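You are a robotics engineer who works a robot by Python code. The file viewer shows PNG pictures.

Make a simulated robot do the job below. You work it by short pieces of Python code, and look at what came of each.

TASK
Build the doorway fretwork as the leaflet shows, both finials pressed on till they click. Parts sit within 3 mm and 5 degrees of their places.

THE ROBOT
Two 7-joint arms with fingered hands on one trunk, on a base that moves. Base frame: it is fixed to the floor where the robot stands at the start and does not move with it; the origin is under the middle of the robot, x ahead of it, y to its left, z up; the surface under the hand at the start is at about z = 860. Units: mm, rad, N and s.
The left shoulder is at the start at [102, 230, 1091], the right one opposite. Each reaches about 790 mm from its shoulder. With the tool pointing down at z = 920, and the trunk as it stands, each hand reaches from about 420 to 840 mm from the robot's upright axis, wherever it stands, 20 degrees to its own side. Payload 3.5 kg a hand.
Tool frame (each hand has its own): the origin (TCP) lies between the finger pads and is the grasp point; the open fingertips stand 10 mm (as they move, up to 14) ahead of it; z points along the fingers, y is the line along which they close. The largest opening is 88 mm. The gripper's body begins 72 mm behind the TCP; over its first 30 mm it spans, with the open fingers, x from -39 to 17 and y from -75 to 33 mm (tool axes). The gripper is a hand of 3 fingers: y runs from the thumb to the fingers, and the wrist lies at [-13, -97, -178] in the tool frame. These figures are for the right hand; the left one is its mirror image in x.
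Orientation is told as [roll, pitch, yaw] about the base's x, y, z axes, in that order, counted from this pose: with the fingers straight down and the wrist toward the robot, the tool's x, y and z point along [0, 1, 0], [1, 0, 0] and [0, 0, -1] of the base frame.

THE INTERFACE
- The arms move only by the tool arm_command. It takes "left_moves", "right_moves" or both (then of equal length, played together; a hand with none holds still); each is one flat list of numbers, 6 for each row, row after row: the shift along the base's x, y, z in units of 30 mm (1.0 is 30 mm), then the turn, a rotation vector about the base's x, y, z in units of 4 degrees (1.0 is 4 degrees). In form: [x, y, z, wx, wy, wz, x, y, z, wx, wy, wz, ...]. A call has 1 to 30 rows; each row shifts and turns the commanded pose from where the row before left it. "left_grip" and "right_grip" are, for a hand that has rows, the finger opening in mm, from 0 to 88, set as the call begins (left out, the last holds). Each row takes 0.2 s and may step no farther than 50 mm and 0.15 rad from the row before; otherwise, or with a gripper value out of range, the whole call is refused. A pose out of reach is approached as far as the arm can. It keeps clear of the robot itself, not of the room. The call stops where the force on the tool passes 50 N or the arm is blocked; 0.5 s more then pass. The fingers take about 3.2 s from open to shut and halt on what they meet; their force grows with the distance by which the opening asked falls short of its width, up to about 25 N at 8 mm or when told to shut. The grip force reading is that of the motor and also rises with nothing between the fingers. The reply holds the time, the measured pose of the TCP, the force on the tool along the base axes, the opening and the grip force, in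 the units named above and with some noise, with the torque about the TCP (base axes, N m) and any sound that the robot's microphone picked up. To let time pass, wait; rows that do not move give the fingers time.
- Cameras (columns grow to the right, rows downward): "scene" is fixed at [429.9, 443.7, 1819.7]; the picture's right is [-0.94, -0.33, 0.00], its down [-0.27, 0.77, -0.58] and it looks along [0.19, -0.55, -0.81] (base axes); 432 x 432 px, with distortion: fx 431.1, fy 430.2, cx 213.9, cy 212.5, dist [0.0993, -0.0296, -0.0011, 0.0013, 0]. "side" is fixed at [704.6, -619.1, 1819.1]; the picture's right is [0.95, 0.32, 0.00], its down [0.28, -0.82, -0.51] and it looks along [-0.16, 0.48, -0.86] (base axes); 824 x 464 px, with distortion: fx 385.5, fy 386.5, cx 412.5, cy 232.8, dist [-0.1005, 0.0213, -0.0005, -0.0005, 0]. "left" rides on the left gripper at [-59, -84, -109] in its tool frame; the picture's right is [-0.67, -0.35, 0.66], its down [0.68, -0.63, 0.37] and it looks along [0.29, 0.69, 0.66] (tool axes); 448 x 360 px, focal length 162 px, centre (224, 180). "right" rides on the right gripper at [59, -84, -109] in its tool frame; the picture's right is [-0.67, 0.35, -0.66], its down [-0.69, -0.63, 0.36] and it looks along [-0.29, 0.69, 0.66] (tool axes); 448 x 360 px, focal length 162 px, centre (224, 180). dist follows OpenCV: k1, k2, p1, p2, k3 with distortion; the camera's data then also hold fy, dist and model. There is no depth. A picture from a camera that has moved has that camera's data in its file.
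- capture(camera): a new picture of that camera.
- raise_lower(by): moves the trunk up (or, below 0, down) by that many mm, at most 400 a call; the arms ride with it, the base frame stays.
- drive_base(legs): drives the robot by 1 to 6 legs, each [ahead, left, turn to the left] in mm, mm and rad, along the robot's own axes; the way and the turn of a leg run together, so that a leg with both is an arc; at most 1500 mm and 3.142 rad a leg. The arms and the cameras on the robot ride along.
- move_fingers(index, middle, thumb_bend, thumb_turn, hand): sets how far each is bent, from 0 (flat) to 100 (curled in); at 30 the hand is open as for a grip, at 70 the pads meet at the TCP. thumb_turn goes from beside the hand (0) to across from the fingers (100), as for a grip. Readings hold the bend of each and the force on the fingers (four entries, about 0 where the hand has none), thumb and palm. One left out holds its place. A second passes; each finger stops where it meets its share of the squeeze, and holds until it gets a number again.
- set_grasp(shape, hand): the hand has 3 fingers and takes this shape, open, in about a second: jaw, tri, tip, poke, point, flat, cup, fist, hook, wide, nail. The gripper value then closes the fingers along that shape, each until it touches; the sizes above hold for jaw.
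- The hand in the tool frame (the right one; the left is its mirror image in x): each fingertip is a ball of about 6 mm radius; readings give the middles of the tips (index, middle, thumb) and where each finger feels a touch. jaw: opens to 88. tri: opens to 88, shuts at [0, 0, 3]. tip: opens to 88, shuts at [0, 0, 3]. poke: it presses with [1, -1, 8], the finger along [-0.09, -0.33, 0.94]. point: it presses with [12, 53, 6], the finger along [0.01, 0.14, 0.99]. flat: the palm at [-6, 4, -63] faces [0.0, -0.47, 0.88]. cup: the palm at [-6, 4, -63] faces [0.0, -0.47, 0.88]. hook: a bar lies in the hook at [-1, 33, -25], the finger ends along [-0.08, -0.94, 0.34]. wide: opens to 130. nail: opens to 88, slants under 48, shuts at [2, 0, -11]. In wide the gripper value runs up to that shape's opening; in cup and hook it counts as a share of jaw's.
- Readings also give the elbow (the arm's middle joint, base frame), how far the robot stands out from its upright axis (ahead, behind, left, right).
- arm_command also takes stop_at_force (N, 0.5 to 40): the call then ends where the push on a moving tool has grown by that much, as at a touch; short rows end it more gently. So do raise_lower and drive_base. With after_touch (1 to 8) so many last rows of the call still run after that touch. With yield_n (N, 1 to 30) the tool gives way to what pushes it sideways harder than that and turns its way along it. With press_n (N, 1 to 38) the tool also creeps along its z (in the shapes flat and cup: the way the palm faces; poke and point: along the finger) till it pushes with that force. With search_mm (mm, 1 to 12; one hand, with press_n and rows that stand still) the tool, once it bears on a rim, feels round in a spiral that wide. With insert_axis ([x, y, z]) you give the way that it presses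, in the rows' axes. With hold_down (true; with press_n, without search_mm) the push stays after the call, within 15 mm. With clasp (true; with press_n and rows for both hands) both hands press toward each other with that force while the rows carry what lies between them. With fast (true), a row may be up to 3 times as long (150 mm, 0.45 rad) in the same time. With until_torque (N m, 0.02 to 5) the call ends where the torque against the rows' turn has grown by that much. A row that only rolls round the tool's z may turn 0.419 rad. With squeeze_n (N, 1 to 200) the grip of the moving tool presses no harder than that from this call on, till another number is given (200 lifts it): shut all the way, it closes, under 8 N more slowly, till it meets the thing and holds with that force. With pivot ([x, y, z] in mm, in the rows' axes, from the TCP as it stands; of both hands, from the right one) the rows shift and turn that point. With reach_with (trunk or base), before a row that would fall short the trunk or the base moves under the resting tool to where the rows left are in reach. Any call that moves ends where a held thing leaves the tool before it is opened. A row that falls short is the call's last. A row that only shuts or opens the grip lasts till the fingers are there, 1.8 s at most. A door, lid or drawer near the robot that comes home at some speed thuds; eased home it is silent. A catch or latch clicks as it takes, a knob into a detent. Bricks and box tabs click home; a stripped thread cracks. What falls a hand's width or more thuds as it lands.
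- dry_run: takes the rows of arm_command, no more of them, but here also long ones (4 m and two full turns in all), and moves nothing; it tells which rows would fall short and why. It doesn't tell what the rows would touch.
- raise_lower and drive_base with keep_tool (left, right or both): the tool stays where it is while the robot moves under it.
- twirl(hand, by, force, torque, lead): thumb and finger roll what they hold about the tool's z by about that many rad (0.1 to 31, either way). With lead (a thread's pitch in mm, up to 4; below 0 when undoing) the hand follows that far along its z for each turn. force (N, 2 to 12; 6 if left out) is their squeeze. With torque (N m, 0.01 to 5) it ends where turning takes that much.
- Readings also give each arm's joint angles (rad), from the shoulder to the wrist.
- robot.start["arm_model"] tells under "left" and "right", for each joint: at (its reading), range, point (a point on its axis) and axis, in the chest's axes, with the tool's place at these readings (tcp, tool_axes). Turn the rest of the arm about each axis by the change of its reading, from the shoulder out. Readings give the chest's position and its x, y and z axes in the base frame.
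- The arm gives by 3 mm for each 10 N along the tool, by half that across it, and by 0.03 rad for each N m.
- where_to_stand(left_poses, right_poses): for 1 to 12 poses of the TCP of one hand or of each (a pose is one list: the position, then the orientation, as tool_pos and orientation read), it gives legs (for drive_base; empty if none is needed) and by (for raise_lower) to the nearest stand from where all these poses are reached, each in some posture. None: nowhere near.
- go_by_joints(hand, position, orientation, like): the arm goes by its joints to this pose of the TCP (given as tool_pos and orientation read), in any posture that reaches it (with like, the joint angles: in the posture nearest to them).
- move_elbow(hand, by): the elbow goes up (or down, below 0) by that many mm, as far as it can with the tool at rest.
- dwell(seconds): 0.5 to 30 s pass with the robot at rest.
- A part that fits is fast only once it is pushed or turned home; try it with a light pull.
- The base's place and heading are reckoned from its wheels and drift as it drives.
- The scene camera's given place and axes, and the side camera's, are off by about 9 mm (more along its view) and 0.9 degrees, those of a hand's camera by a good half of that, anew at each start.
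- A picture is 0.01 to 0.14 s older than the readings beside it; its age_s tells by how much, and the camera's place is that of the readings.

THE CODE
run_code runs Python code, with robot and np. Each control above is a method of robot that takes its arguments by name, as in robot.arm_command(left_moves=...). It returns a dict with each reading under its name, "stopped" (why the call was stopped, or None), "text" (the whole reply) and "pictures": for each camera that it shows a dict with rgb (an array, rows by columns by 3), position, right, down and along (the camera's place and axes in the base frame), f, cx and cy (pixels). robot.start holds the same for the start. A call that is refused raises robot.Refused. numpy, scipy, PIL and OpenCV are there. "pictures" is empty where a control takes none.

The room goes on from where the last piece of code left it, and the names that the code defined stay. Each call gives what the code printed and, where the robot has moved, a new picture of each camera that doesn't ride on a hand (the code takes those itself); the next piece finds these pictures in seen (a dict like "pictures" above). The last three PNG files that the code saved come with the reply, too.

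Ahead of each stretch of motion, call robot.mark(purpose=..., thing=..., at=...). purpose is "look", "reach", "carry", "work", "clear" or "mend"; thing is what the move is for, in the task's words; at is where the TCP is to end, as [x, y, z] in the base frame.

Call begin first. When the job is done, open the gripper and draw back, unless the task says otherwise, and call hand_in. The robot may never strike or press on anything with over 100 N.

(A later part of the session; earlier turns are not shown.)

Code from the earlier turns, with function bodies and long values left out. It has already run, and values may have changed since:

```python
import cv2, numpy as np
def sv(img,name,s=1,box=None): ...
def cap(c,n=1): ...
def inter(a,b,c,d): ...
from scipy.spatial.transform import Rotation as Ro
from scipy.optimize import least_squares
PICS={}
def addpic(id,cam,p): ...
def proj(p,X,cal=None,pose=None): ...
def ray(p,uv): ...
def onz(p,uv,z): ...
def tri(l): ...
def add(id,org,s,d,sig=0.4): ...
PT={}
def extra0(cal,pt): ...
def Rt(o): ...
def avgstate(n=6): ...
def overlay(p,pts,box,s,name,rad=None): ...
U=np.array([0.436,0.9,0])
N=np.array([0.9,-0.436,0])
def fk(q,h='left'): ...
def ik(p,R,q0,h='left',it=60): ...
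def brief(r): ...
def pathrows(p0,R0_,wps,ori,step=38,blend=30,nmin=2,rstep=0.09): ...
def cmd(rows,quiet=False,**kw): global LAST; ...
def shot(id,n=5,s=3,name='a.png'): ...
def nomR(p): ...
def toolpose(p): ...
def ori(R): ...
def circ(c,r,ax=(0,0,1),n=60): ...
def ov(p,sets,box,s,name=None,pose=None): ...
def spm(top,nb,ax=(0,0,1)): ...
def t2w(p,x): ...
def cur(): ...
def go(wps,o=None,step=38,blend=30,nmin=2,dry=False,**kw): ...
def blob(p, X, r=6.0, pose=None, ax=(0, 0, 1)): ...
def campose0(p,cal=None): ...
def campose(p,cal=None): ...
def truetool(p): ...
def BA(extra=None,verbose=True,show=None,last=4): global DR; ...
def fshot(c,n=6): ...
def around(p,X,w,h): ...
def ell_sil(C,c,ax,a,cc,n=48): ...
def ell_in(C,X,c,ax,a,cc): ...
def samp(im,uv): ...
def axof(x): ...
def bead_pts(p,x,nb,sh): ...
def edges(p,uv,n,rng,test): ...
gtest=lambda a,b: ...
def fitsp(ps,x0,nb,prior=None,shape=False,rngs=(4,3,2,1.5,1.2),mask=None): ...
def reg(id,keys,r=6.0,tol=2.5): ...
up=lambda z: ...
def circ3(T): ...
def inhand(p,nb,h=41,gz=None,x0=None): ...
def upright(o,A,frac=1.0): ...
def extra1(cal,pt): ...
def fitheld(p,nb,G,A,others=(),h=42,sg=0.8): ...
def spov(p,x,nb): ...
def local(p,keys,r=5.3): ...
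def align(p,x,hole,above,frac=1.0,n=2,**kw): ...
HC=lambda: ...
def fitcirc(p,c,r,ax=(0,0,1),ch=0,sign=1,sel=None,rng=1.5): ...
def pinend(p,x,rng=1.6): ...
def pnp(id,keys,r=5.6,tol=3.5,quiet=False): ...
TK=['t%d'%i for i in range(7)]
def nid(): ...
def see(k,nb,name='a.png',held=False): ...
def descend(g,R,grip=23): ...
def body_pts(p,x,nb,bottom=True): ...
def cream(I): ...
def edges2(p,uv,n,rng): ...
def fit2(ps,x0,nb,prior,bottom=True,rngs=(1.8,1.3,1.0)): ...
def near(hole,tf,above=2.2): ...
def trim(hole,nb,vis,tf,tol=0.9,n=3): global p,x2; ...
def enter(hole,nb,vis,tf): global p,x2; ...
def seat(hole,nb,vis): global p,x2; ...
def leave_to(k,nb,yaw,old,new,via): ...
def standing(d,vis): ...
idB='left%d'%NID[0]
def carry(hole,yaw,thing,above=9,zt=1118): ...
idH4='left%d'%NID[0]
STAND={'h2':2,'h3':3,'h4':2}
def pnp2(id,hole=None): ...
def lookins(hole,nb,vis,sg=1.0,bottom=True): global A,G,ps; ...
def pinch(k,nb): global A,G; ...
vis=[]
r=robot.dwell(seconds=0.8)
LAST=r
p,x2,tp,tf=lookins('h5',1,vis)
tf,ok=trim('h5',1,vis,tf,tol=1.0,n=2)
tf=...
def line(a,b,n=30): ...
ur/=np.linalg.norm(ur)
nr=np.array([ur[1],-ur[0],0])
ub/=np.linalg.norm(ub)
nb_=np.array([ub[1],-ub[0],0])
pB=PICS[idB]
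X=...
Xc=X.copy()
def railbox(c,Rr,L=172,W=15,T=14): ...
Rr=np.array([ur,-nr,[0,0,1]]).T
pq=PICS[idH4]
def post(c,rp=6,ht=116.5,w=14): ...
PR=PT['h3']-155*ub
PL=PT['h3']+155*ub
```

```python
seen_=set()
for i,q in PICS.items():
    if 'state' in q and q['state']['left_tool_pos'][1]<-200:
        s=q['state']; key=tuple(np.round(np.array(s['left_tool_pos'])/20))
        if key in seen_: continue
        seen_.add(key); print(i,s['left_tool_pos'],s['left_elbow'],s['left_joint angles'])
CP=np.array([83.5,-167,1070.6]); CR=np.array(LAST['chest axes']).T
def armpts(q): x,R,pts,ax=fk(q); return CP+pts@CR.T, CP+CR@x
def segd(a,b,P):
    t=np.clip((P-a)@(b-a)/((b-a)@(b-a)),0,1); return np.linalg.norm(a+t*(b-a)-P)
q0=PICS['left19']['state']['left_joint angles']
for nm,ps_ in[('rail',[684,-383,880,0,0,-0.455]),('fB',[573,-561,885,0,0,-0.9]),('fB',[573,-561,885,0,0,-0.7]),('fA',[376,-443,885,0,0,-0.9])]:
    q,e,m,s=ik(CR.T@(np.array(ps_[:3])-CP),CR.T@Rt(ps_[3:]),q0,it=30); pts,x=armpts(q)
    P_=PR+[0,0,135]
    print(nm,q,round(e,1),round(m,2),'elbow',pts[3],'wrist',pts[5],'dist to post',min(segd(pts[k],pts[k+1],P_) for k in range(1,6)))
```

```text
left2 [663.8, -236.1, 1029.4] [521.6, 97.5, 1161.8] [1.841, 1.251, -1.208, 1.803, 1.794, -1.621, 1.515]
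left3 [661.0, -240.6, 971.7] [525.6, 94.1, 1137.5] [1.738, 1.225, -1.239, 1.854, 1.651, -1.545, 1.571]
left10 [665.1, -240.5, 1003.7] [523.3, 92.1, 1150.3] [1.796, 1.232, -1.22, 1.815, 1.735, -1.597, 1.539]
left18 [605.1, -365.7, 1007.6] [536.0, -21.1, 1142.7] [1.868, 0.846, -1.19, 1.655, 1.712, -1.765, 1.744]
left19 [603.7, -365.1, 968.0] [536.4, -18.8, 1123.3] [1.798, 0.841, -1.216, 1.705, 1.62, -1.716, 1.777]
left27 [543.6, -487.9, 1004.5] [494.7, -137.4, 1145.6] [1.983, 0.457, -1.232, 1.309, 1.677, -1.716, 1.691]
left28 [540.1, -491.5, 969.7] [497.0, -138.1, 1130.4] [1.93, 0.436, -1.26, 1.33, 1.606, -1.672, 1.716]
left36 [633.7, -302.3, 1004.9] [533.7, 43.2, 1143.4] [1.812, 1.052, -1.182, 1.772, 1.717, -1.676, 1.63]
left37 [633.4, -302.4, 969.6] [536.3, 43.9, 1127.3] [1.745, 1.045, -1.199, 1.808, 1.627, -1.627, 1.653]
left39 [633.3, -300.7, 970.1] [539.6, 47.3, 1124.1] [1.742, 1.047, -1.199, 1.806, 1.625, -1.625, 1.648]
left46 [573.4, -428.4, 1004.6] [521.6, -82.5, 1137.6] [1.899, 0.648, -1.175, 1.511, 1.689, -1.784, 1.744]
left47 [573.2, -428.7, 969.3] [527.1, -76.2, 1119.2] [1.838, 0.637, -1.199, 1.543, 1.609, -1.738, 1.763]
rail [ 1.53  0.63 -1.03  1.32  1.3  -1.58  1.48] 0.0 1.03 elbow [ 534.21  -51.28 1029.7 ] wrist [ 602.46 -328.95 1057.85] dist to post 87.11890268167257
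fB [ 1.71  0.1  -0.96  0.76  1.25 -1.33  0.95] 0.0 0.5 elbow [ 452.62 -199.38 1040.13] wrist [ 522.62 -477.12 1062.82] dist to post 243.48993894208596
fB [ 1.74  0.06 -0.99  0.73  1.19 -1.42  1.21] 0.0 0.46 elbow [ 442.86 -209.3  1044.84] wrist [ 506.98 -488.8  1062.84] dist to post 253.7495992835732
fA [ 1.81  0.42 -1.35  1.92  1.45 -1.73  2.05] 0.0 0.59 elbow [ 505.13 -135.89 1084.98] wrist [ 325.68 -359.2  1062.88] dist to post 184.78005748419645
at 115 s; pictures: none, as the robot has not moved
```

```python
t,R=cur()
robot.mark(purpose="clear",thing="one-bead spindle",at=[float(t[0]),float(t[1]),1040])
cmd([[0]*6]*2,left_grip=30,quiet=True)
oR=[0,0,-0.4554]; RS=np.array([0,-2.3,-7.2]); tg=PT['t3']-Rt(oR)@RS
robot.mark(purpose="reach",thing="top rail",at=[float(v) for v in tg])
go([[t[0],t[1],1055],[640,-110,1050],tg+[0,0,95],tg+[0,0,40]],oR,step=44,blend=38,left_grip=48)
print(LAST['left_elbow'],LAST['left_joint angles'])
id=nid(); p=shot(id); pnp(id,TK); t,R=truetool(p); print(R.T@(PT['t3']-t),R.T@ur)
STAND['h5']=1
standing(STAND,[])
```

```text
t 121.0 stop None pos [685.4, -383.2, 918.8] ori [0.001, 0.004, -0.45] F [0.1, -0.5, -0.8] T [-0.05, 0.01, -0.02] open 46.5 gf 0.1 ff [0.0, 0.0, 0.1, 0.1, 0.0, 0.1] tips [[-4.5, 29.3, 4.4], [10.1, 29.9, 4.3], [-0.1, -30.1, 1.8]]
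   * left joints allow a turn about the tool's z of: [1.396, -1.222]
   cam-derived [ 686.13 -383.66  918.53] [0.0023, 0.0024, -0.4479] aim [ 684.03 -383.27  918.27]
[535.9, -47.6, 1084.4] [1.703, 0.71, -1.199, 1.325, 1.463, -1.529, 1.503]
pnp ['t0', 't1', 't3', 't4', 't5', 't6'] [-0.27  0.94  0.75 -0.53  0.56  0.15] rms 0.09
[-1.26 -3.58 33.75] [1.   0.01 0.  ]
fit [699.16 188.76 932.28] tilt deg [0.23 0.41] [] n [26, 34] rms 0.1 sd [0.29 0.39 0.73 1.09 1.29]
h2 [ 0.07  0.07 45.58]
fit [668.97 148.76 932.1 ] tilt deg [ 0.25 -0.39] [] n [27, 57] rms 0.11 sd [0.25 0.48 0.79 0.65 0.97]
h3 [-0.15  0.07 45.41]
fit [639.04 109.16 932.35] tilt deg [-0.34  0.02] [] n [26, 38] rms 0.1 sd [0.27 0.46 0.74 1.07 1.45]
h4 [-0.1   0.49 45.63]
fit [729.07 229.11 932.75] tilt deg [0. 0.] [] n [19, 25] rms 0.09 sd [0.35 0.41 0.72 1.71 1.71]
h1 [-0.02  0.4  45.99]
fit [609.    69.04 932.87] tilt deg [0. 0.] [] n [26, 25] rms 0.1 sd [0.32 0.36 0.68 1.71 1.71]
h5 [-0.16  0.38 46.13]
at 121 s; pictures: scene, side, a.png, b.png, c.png
```

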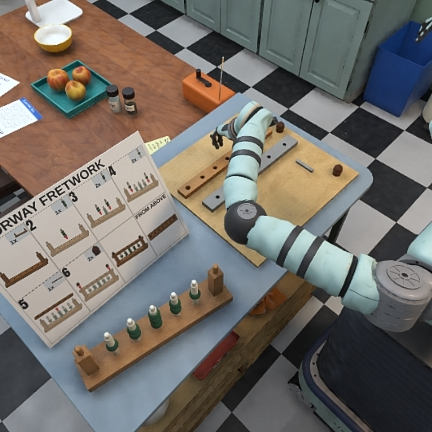

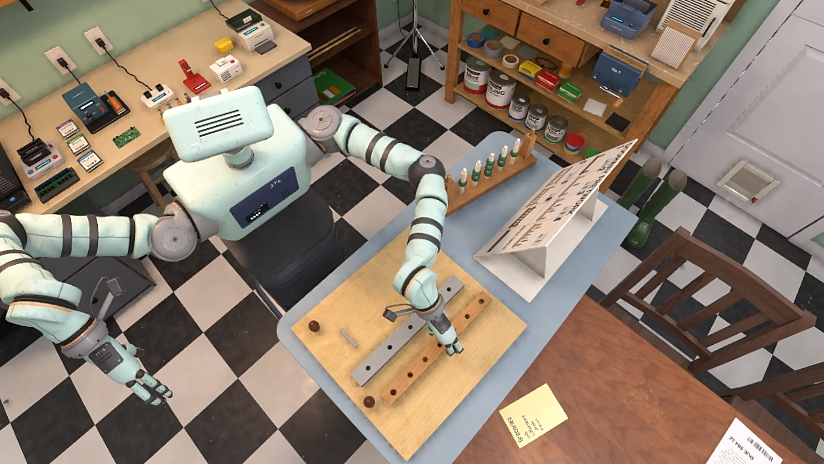

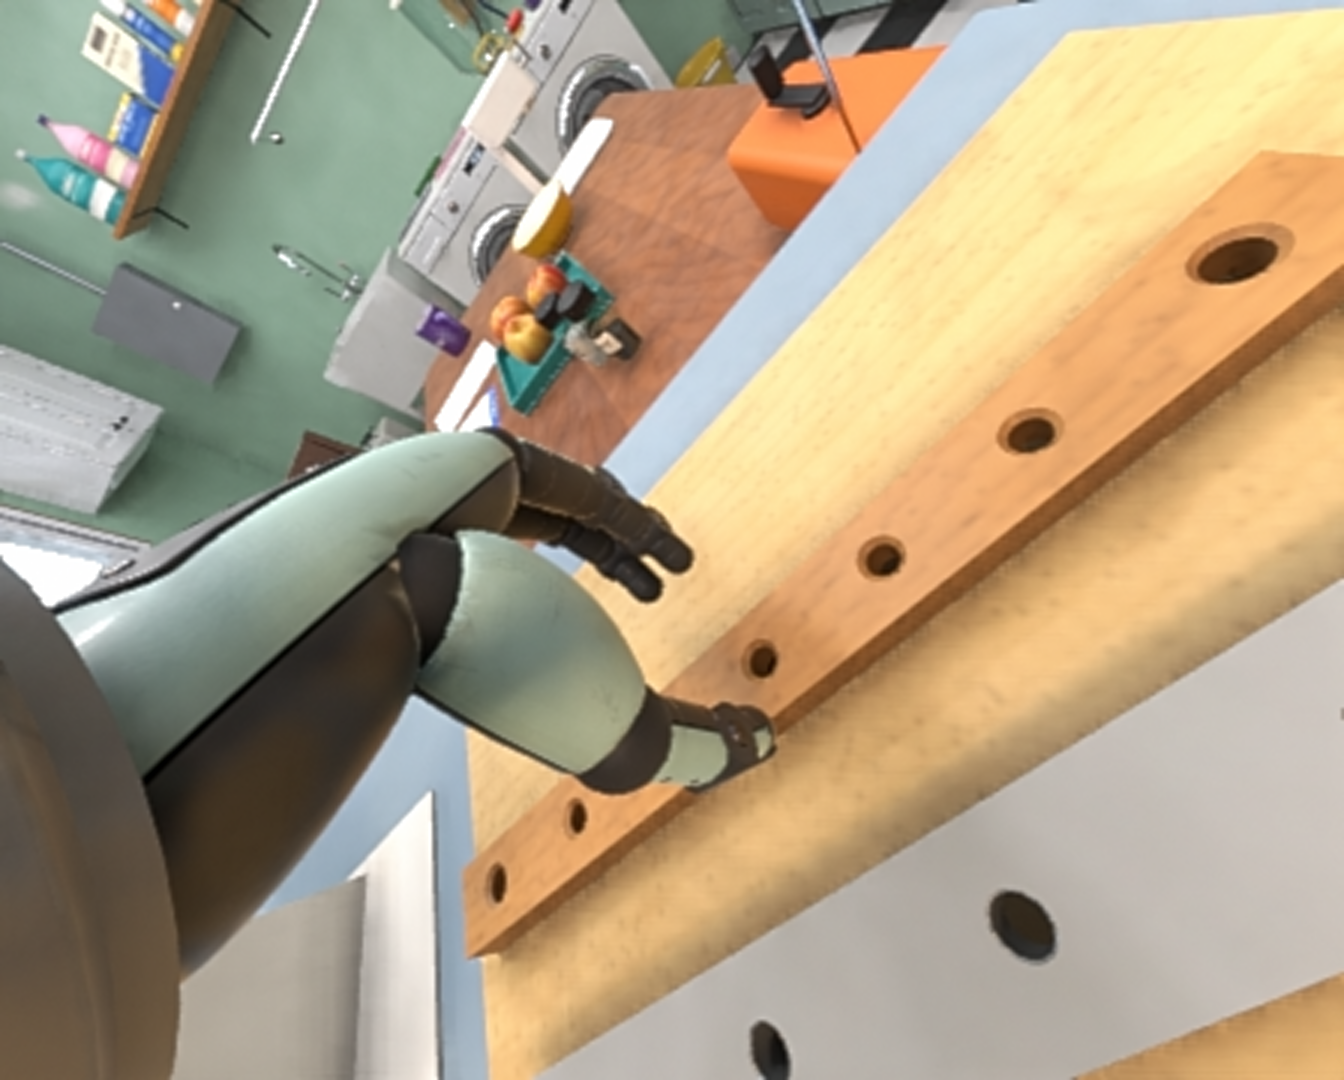

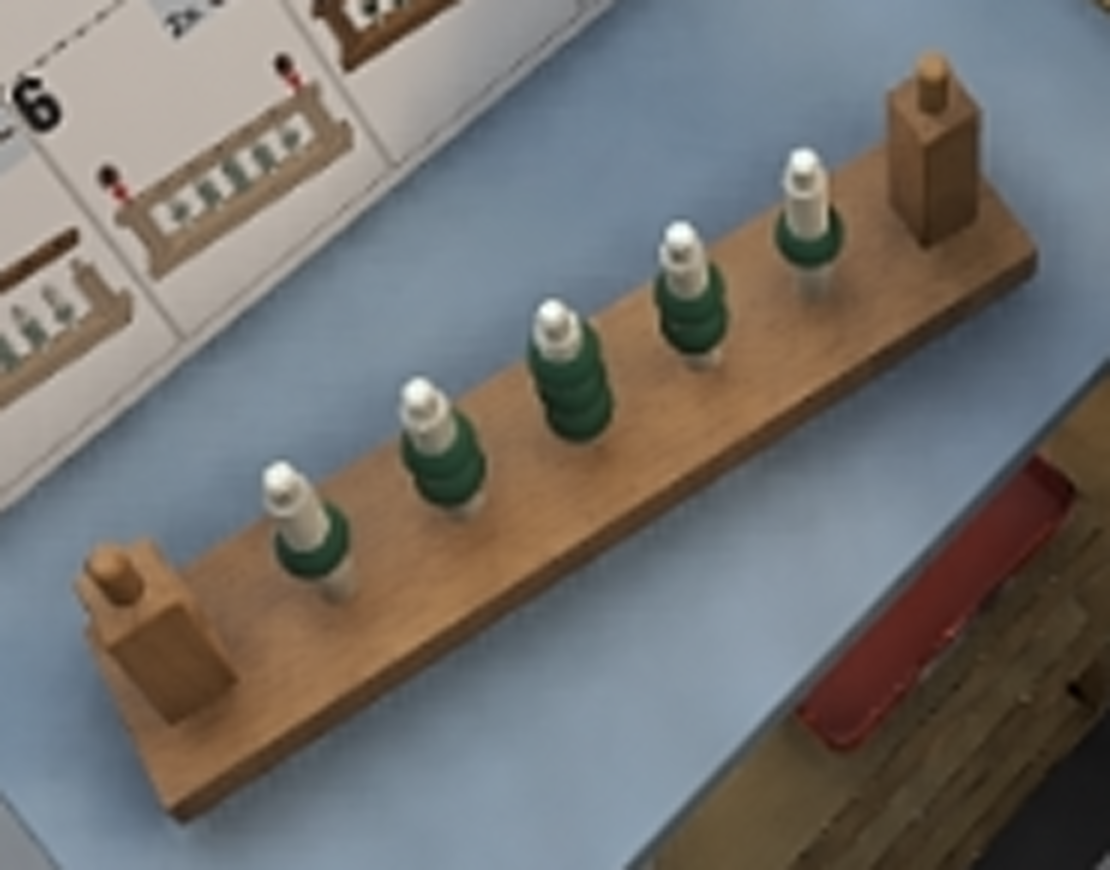

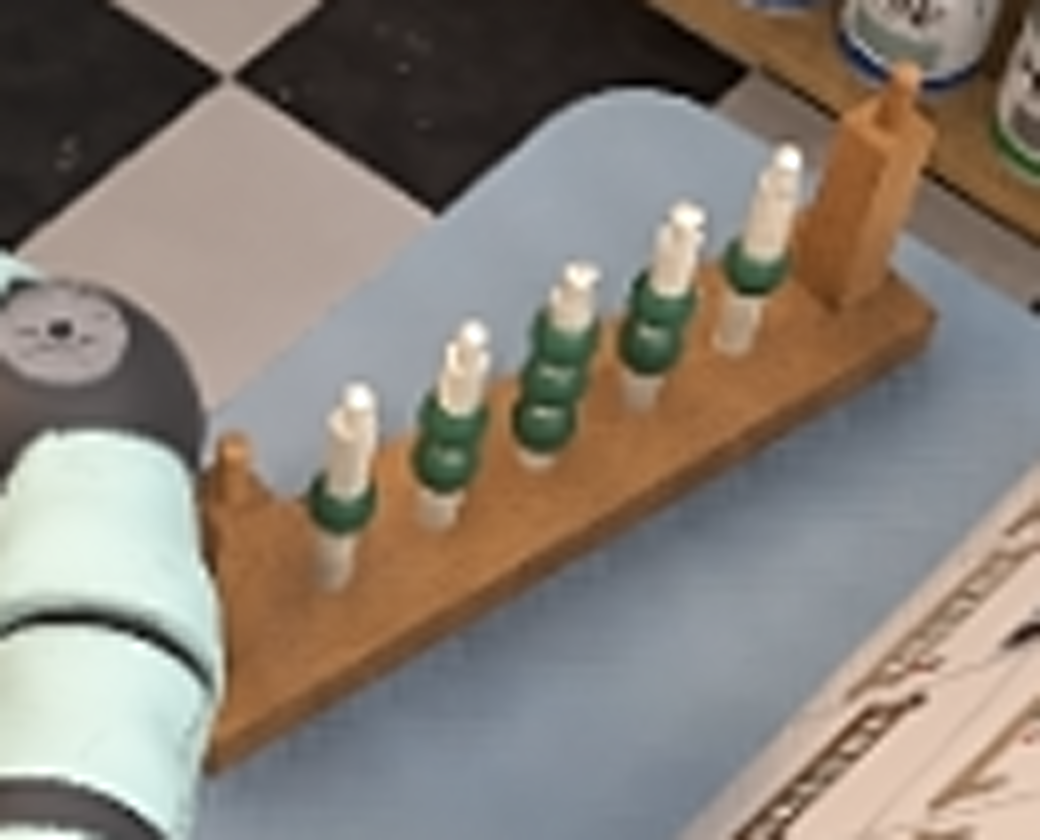

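```python
idR0=id
d=R@(R.T@(PT['t3']-t)-RS); print(d)
cmd([[d[0]*a/30,d[1]*a/30,d[2]*b/30,0,0,0] for a,b in zip([0.5,0.5,0,0,0],[0.2,0.3,0.25,0.15,0.1])],left_grip=41)
id=nid(); p=shot(id); pnp(id,TK); t,R=truetool(p); print(R.T@(PT['t3']-t),R.T@ur,LAST['left_elbow'])
ov(p,railbox(PT['t3'],Rr,180,16,15),(190,150,300,270),9,'b.png')
```

```text
[ -1.77  -0.48 -40.95]
t 122.4 stop None pos [682.2, -382.8, 878.8] ori [0.002, -0.002, -0.449] F [0.7, -0.2, 6.4] T [-0.07, -0.14, 0.01] open 40.3 gf 0.1 ff [3.0, 3.0, 0.1, 0.0, 0.1, 0.0] tips [[-5.1, 26.1, 4.6], [9.6, 26.1, 3.1], [-0.3, -26.6, 2.9]]
   * left_touch: [[-7.6, 28.2, 10.2], [6.5, 24.8, 9.8], -]
   * left joints allow a turn about the tool's z of: [1.571, -1.222]
pnp ['t0', 't1', 't3', 't4', 't5'] [-1.03  0.17  0.2   0.37  0.44  2.94] rms 0.13
[-0.39 -0.53 -6.31] [1.   0.01 0.  ] [534.8, -46.2, 1060.0]
at 122 s; pictures: scene, side, a.png, b.png
```

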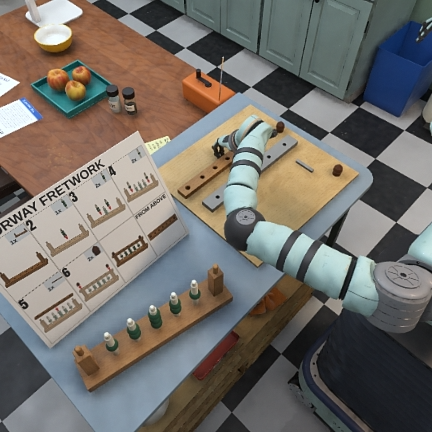

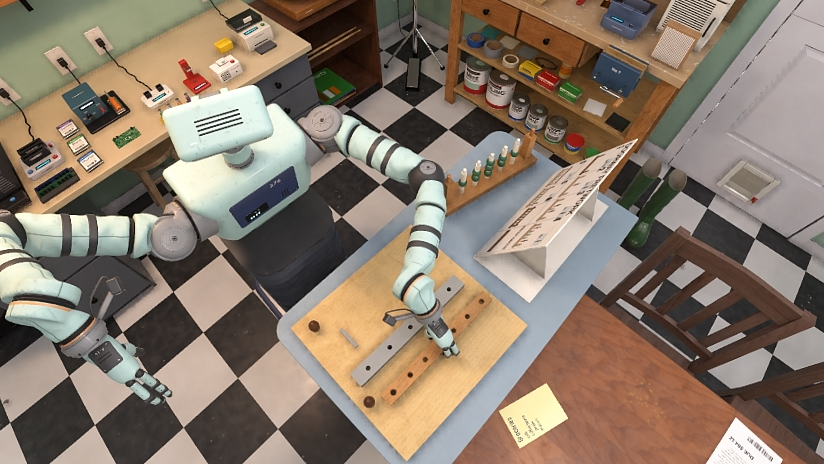

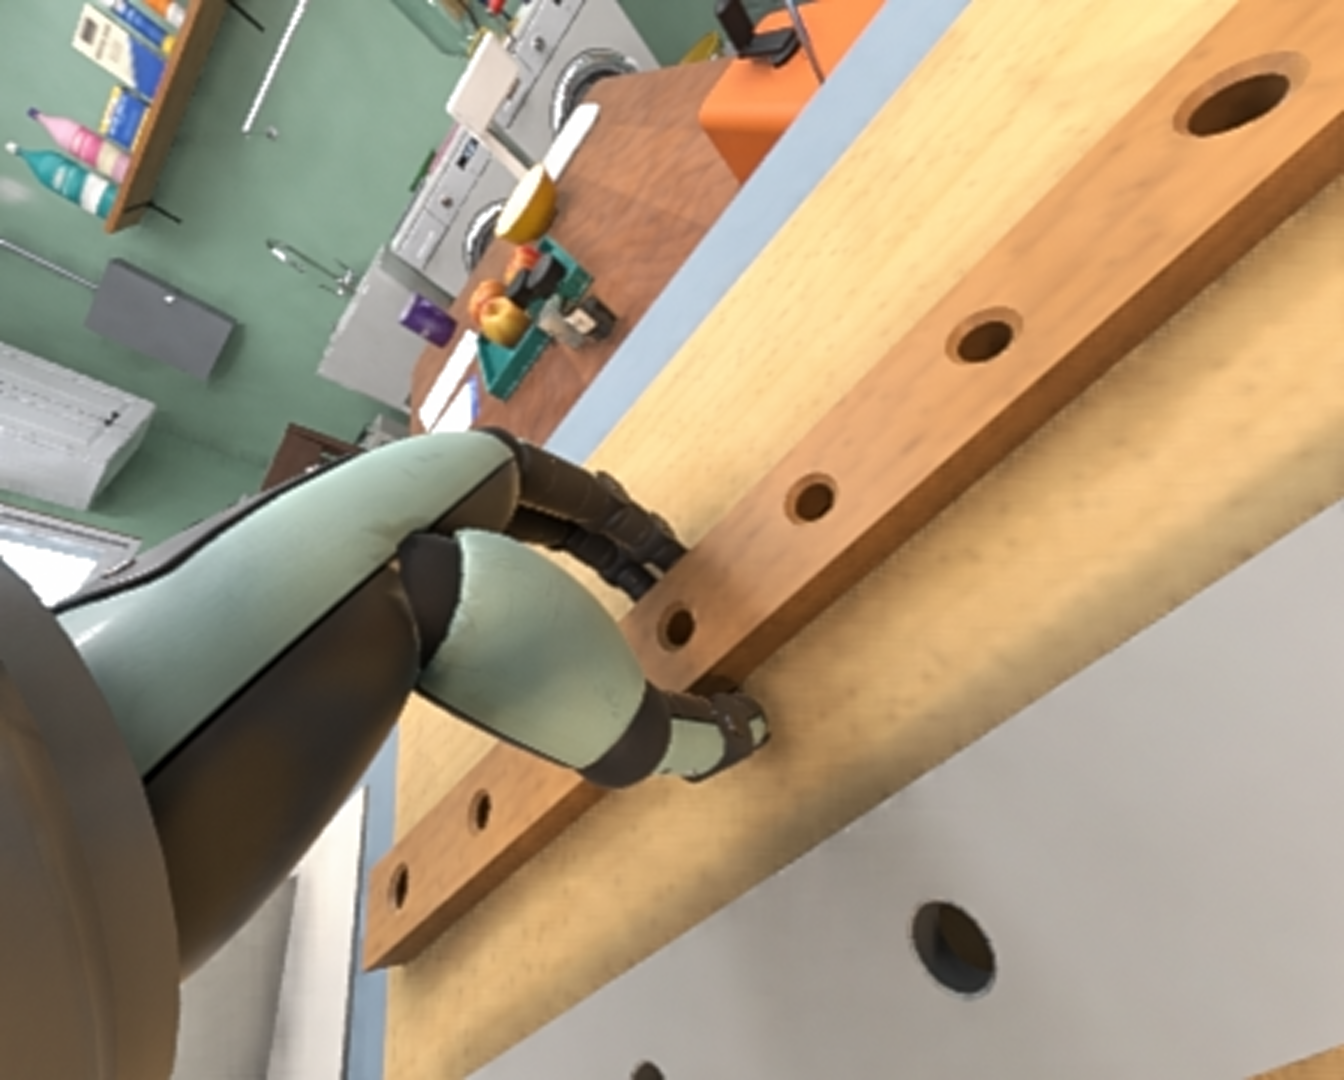

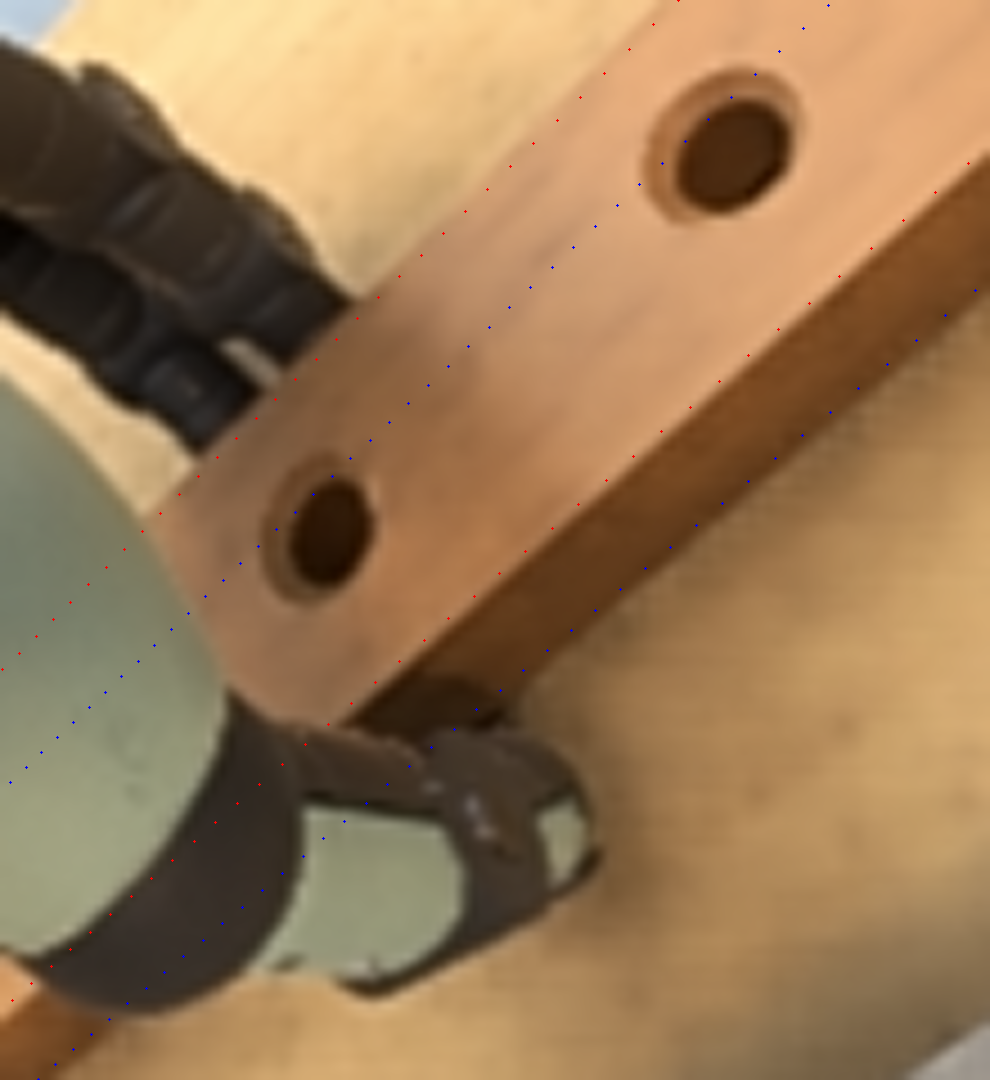

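```python
d=R@np.array([-0.3,1.5,-3.5])
cmd([[*(d/30),0,0,0]],quiet=False)
if max(LAST['left_finger forces'])<0.8:
    cmd([[0]*6]*4,left_grip=0,squeeze_n=12)
id=nid(); p=shot(id); 
HX=np.array([155,100,50,0,-50,-100,-155.])
def railpose(pics,c,Rr,sig=(3,0.03),tol=3.0,quiet=False):
    # c: middle of the plane in which the holes look dark (1.7 mm under the top)
    z=np.zeros(6); f=lambda z:(c+z[:3],Ro.from_rotvec(z[3:]).as_matrix()@Rr)
    for it,tl in enumerate((tol,1.2)):
        D=[]; cc,RR=f(z)
        for p in pics:
            for i,hx in enumerate(HX):
                X=cc+RR[:,0]*hx; r=6.3 if i in(0,6) else 5.4; uv=proj(p,X); H,W=p['rgb'].shape[:2]
                if not(14<uv[0]<W-22 and 14<uv[1]<H-14): continue
                b=blob(p,X,r)
                if b is None or np.linalg.norm(b-uv)>(tl*(2.5 if i==6 and p['cam']=='left' else 1) if p['cam']=='left' else min(tl,1.6)): continue
                u=proj(p,circ(X,r*1.75,n=24))+b-uv; ring=samp(p['rgb'][...,0],u)-samp(p['rgb'][...,2],u)
                if ring.min()<0.55*np.median(ring) or np.median(ring)<40: continue
                D.append((p,i,b))
        def res(z):
            cc,RR=f(z)
            return np.r_[np.concatenate([(proj(p,cc+RR[:,0]*HX[i])-b)/((0.6 if i==6 else 0.3) if p['cam']=='left' else 0.15) for p,i,b in D]),z[:3]/sig[0],z[3:]/sig[1]]
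        s=least_squares(res,z,loss='soft_l1',f_scale=2,x_scale='jac'); z=s.x
    cc,RR=f(z); u=RR[:,0]
    if not quiet: print('rail',cc,'yaw',round(np.arctan2(-u[0],u[1]),4),'pitch',round(u[2],4),[(p['cam'],i,np.round(proj(p,cc+u*HX[i])-b,1).tolist()) for p,i,b in D])
    return cc,RR
c,Rn=railpose([p],PT['t3'],Rr); t,R=truetool(p); RG=R.T@(c-t); RA=R.T@Rn; print(RG,RA[:,0].tolist())
```

```text
t 123.0 stop None pos [683.8, -384.5, 878.7] ori [0.001, 0.001, -0.449] F [-0.2, 1.2, 2.0] T [-0.03, -0.03, 0.03] open 40.3 gf 0.0 ff [1.6, 0.4, 0.0, 0.0, 0.0, 0.0] tips [[-4.9, 25.2, 2.3], [9.4, 25.4, 3.3], [-0.3, -26.6, 2.9]]
   * left_touch: [[-7.2, 26.8, 10.2], [7.0, 25.6, 9.8], -]
   * left joints allow a turn about the tool's z of: [1.396, -1.222]
rail [ 682.02 -382.08  885.75] yaw -0.4576 pitch 0.0022 [('left', 0, [0.0, -0.1]), ('left', 1, [0.0, 0.3]), ('left', 3, [-0.1, -0.4]), ('left', 4, [0.1, 0.1]), ('left', 5, [-0.1, -0.0]), ('left', 6, [0.2, 0.1])]
[ 1.   -2.43 -6.07] [0.9999441533569765, 0.010557501070682176, 0.0004788928295846418]
at 123 s; pictures: scene, side, a.png
```

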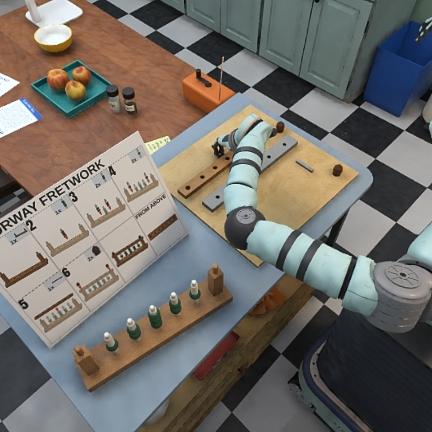

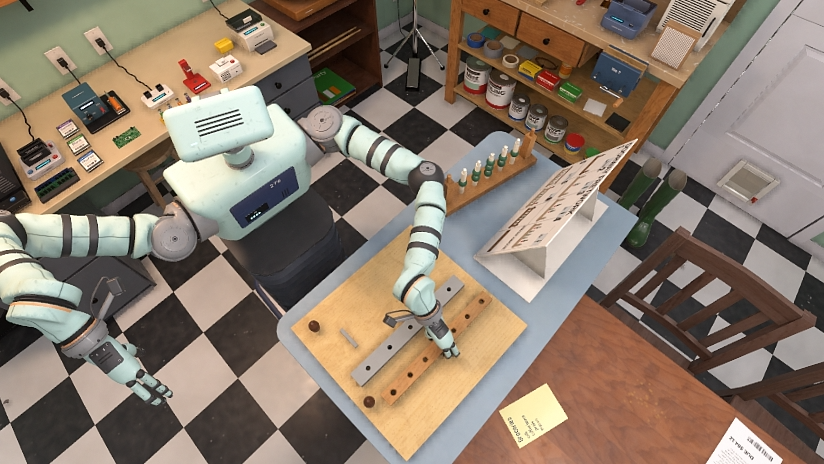

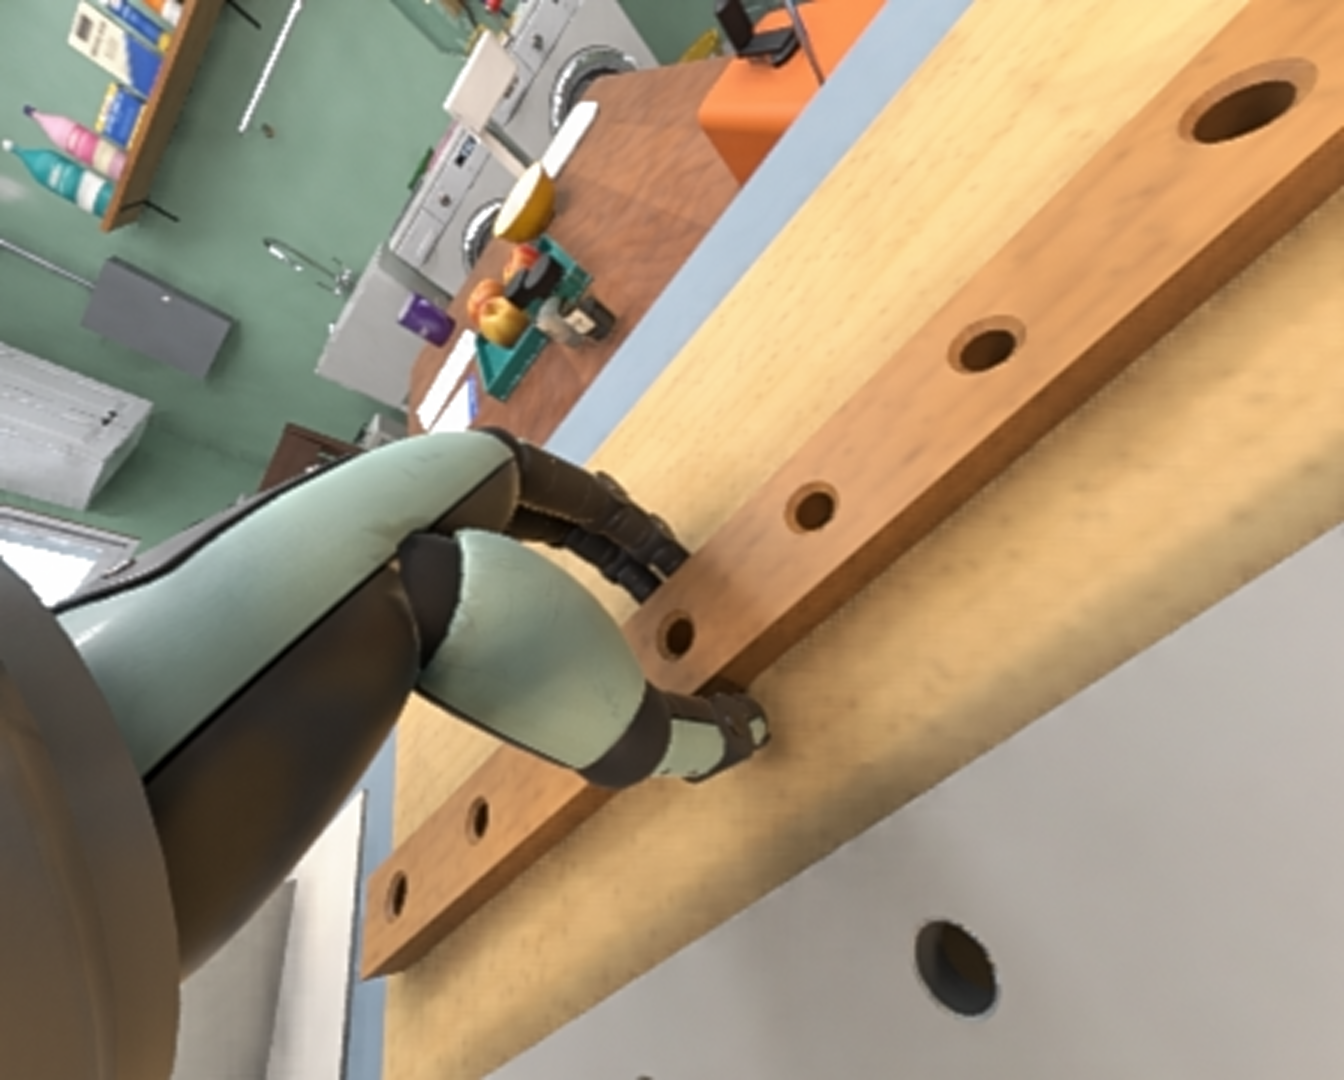

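```python
cmd([[0,0,2.0/30,0,0,0]]+[[0]*6]*6,left_grip=0,squeeze_n=12)
id=nid(); p=shot(id); ps=fshot('side'); pc=fshot('scene')
c,Rn=railpose([p],PT['t3'],Rr,tol=4); t,R=truetool(p); RG=R.T@(c-t); RA=R.T@Rn; print(RG,RA[:,0].tolist())
railpose([ps,pc],PT['t3'],Rr)
```

```text
t 124.5 stop None pos [683.4, -384.4, 881.0] ori [0.002, 0.004, -0.451] F [0.8, -0.7, -0.1] T [0.0, -0.02, 0.01] open 29.7 gf 12.0 ff [7.5, 3.9, 0.0, 0.0, 11.2, 0.0] tips [[-5.5, 20.1, 2.9], [9.2, 20.8, 2.6], [-0.9, -21.4, 2.5]]
   * left_mean force: [0.21, -0.13, 0.16]
   * left_touch: [[-4.2, 16.0, 3.0], [8.8, 16.9, 2.6], [0.1, -16.5, 2.4]]
   * right_mean force: [0.07, 0.07, -0.15]
   * left joints allow a turn about the tool's z of: [1.396, -1.222]
rail [ 680.74 -381.22  885.24] yaw -0.4612 pitch 0.0022 [('left', 0, [-0.2, 0.0]), ('left', 1, [0.2, 0.0]), ('left', 3, [0.2, -0.1]), ('left', 4, [-0.1, 0.1]), ('left', 5, [-0.1, 0.0]), ('left', 6, [0.3, -0.0])]
[ 0.66 -2.71 -5.02] [0.9999066795904611, 0.013602605325557349, 0.001265400623153221]
rail [ 681.28 -381.78  884.81] yaw -0.4606 pitch 0.0023 [('side', 0, [-0.1, 0.1]), ('side', 1, [-0.2, 0.0]), ('side', 4, [0.0, 0.0]), ('side', 5, [0.2, -0.0]), ('side', 6, [-0.1, -0.1]), ('scene', 0, [0.1, -0.1]), ('scene', 1, [-0.1, -0.1]), ('scene', 2, [-0.2, 0.0]), ('scene', 3, [-0.0, 0.0])]
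at 125 s; pictures: scene, side, a.png
```

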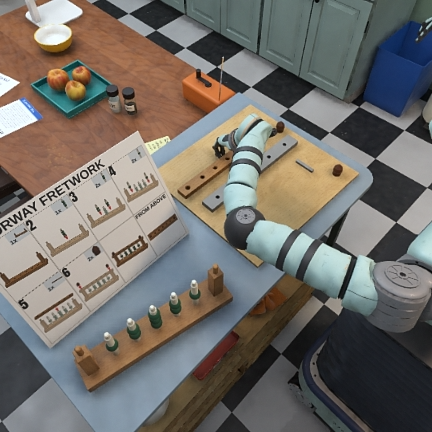

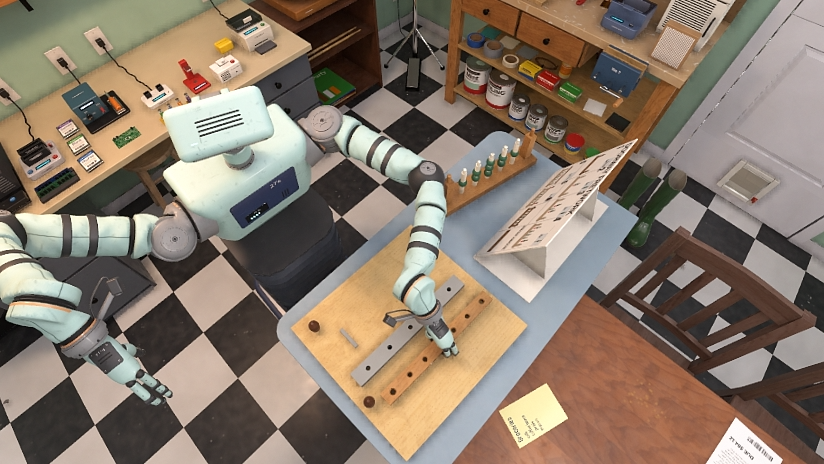

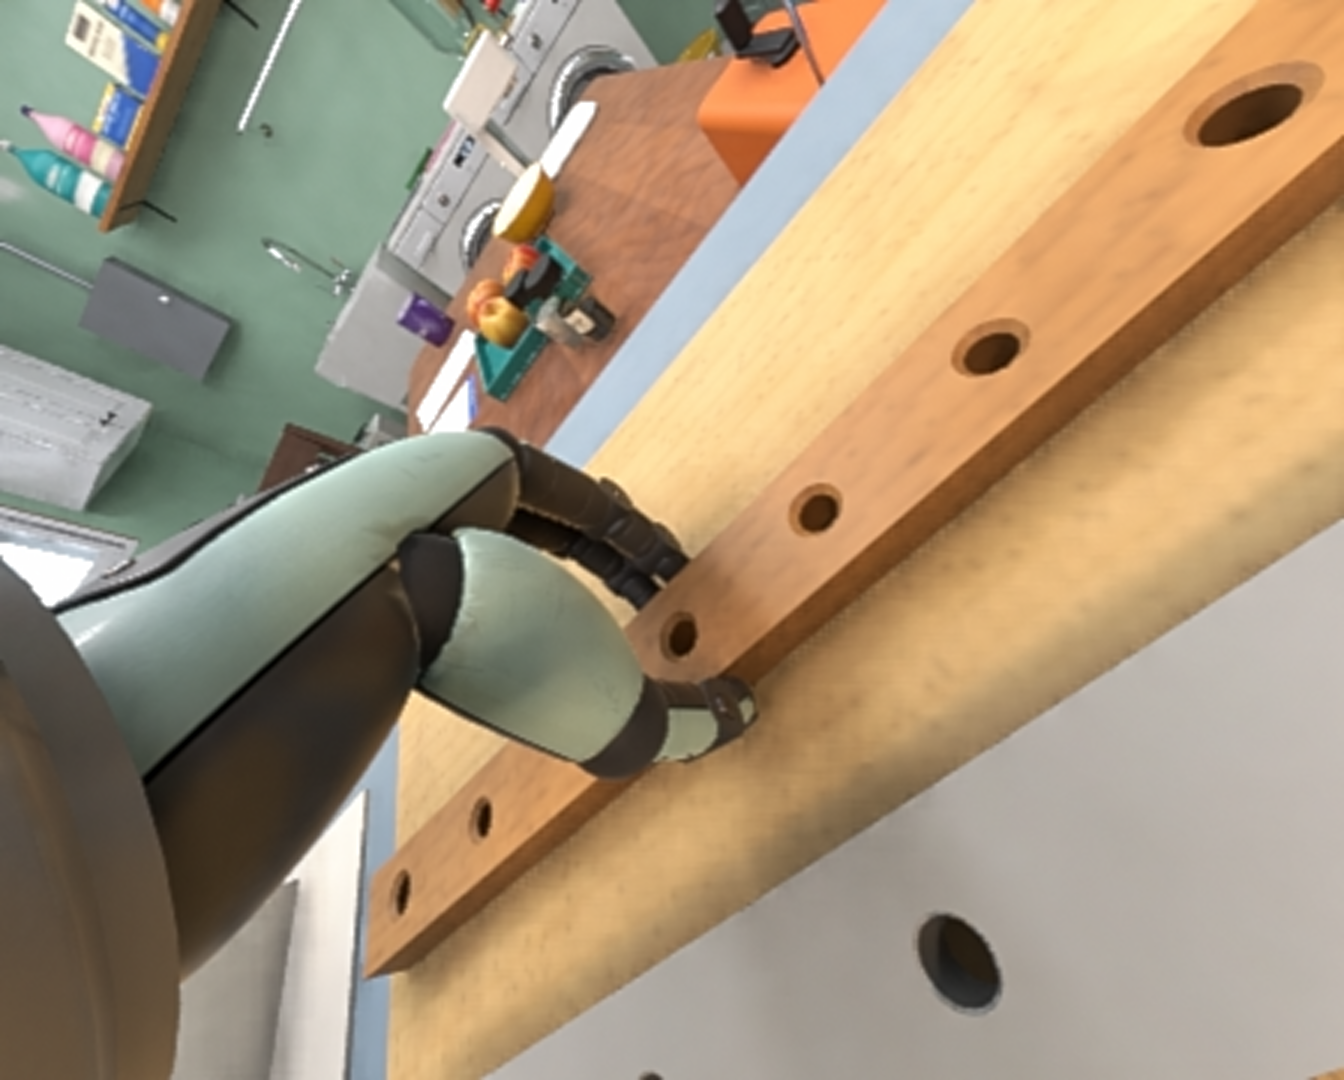

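```python
t,R=cur()
robot.mark(purpose="carry",thing="top rail",at=[671,147,988])
w=t-150*N+20*U; w[2]=1040
go([t+[0,0,70],w],[0,0,-0.5],step=30,blend=40)
id=nid(); p=shot(id,s=2); t,R=truetool(p)
c,Rn=railpose([p],t+R@RG,R@RA,tol=5); RG=R.T@(c-t); RA=R.T@Rn; print(RG,RA[:,0].tolist())
```

```text
t 127.7 stop None pos [558.5, -301.7, 1041.6] ori [-0.004, 0.004, -0.504] F [-1.1, 0.3, -1.6] T [0.02, 0.01, 0.02] open 29.5 gf 12.1 ff [7.5, 3.8, 0.0, 0.0, 11.2, 0.0] tips [[-5.5, 20.1, 2.9], [9.2, 20.8, 2.6], [-0.9, -21.4, 2.5]]
   * left_touch: [[-4.8, 16.7, 3.3], [9.3, 17.0, 2.5], [-0.3, -16.8, 2.4]]
   * left joints allow a turn about the tool's z of: [1.92, -1.396]
   cam-derived [ 558.15 -300.69 1043.35] [-0.0038, 0.0014, -0.499] aim [ 556.6  -299.56 1040.  ]
rail [ 556.25 -298.71 1048.49] yaw -0.5109 pitch -0.0311 [('left', 0, [-0.0, -0.0]), ('left', 1, [-0.3, 0.0]), ('left', 3, [0.4, -0.3]), ('left', 4, [0.1, 0.4]), ('left', 5, [-0.3, 0.0]), ('left', 6, [0.1, -0.3])]
[ 0.81 -2.62 -5.14] [0.9995573171733587, 0.011888155711064356, 0.027273456674715993]
at 128 s; pictures: scene, side, a.png
```

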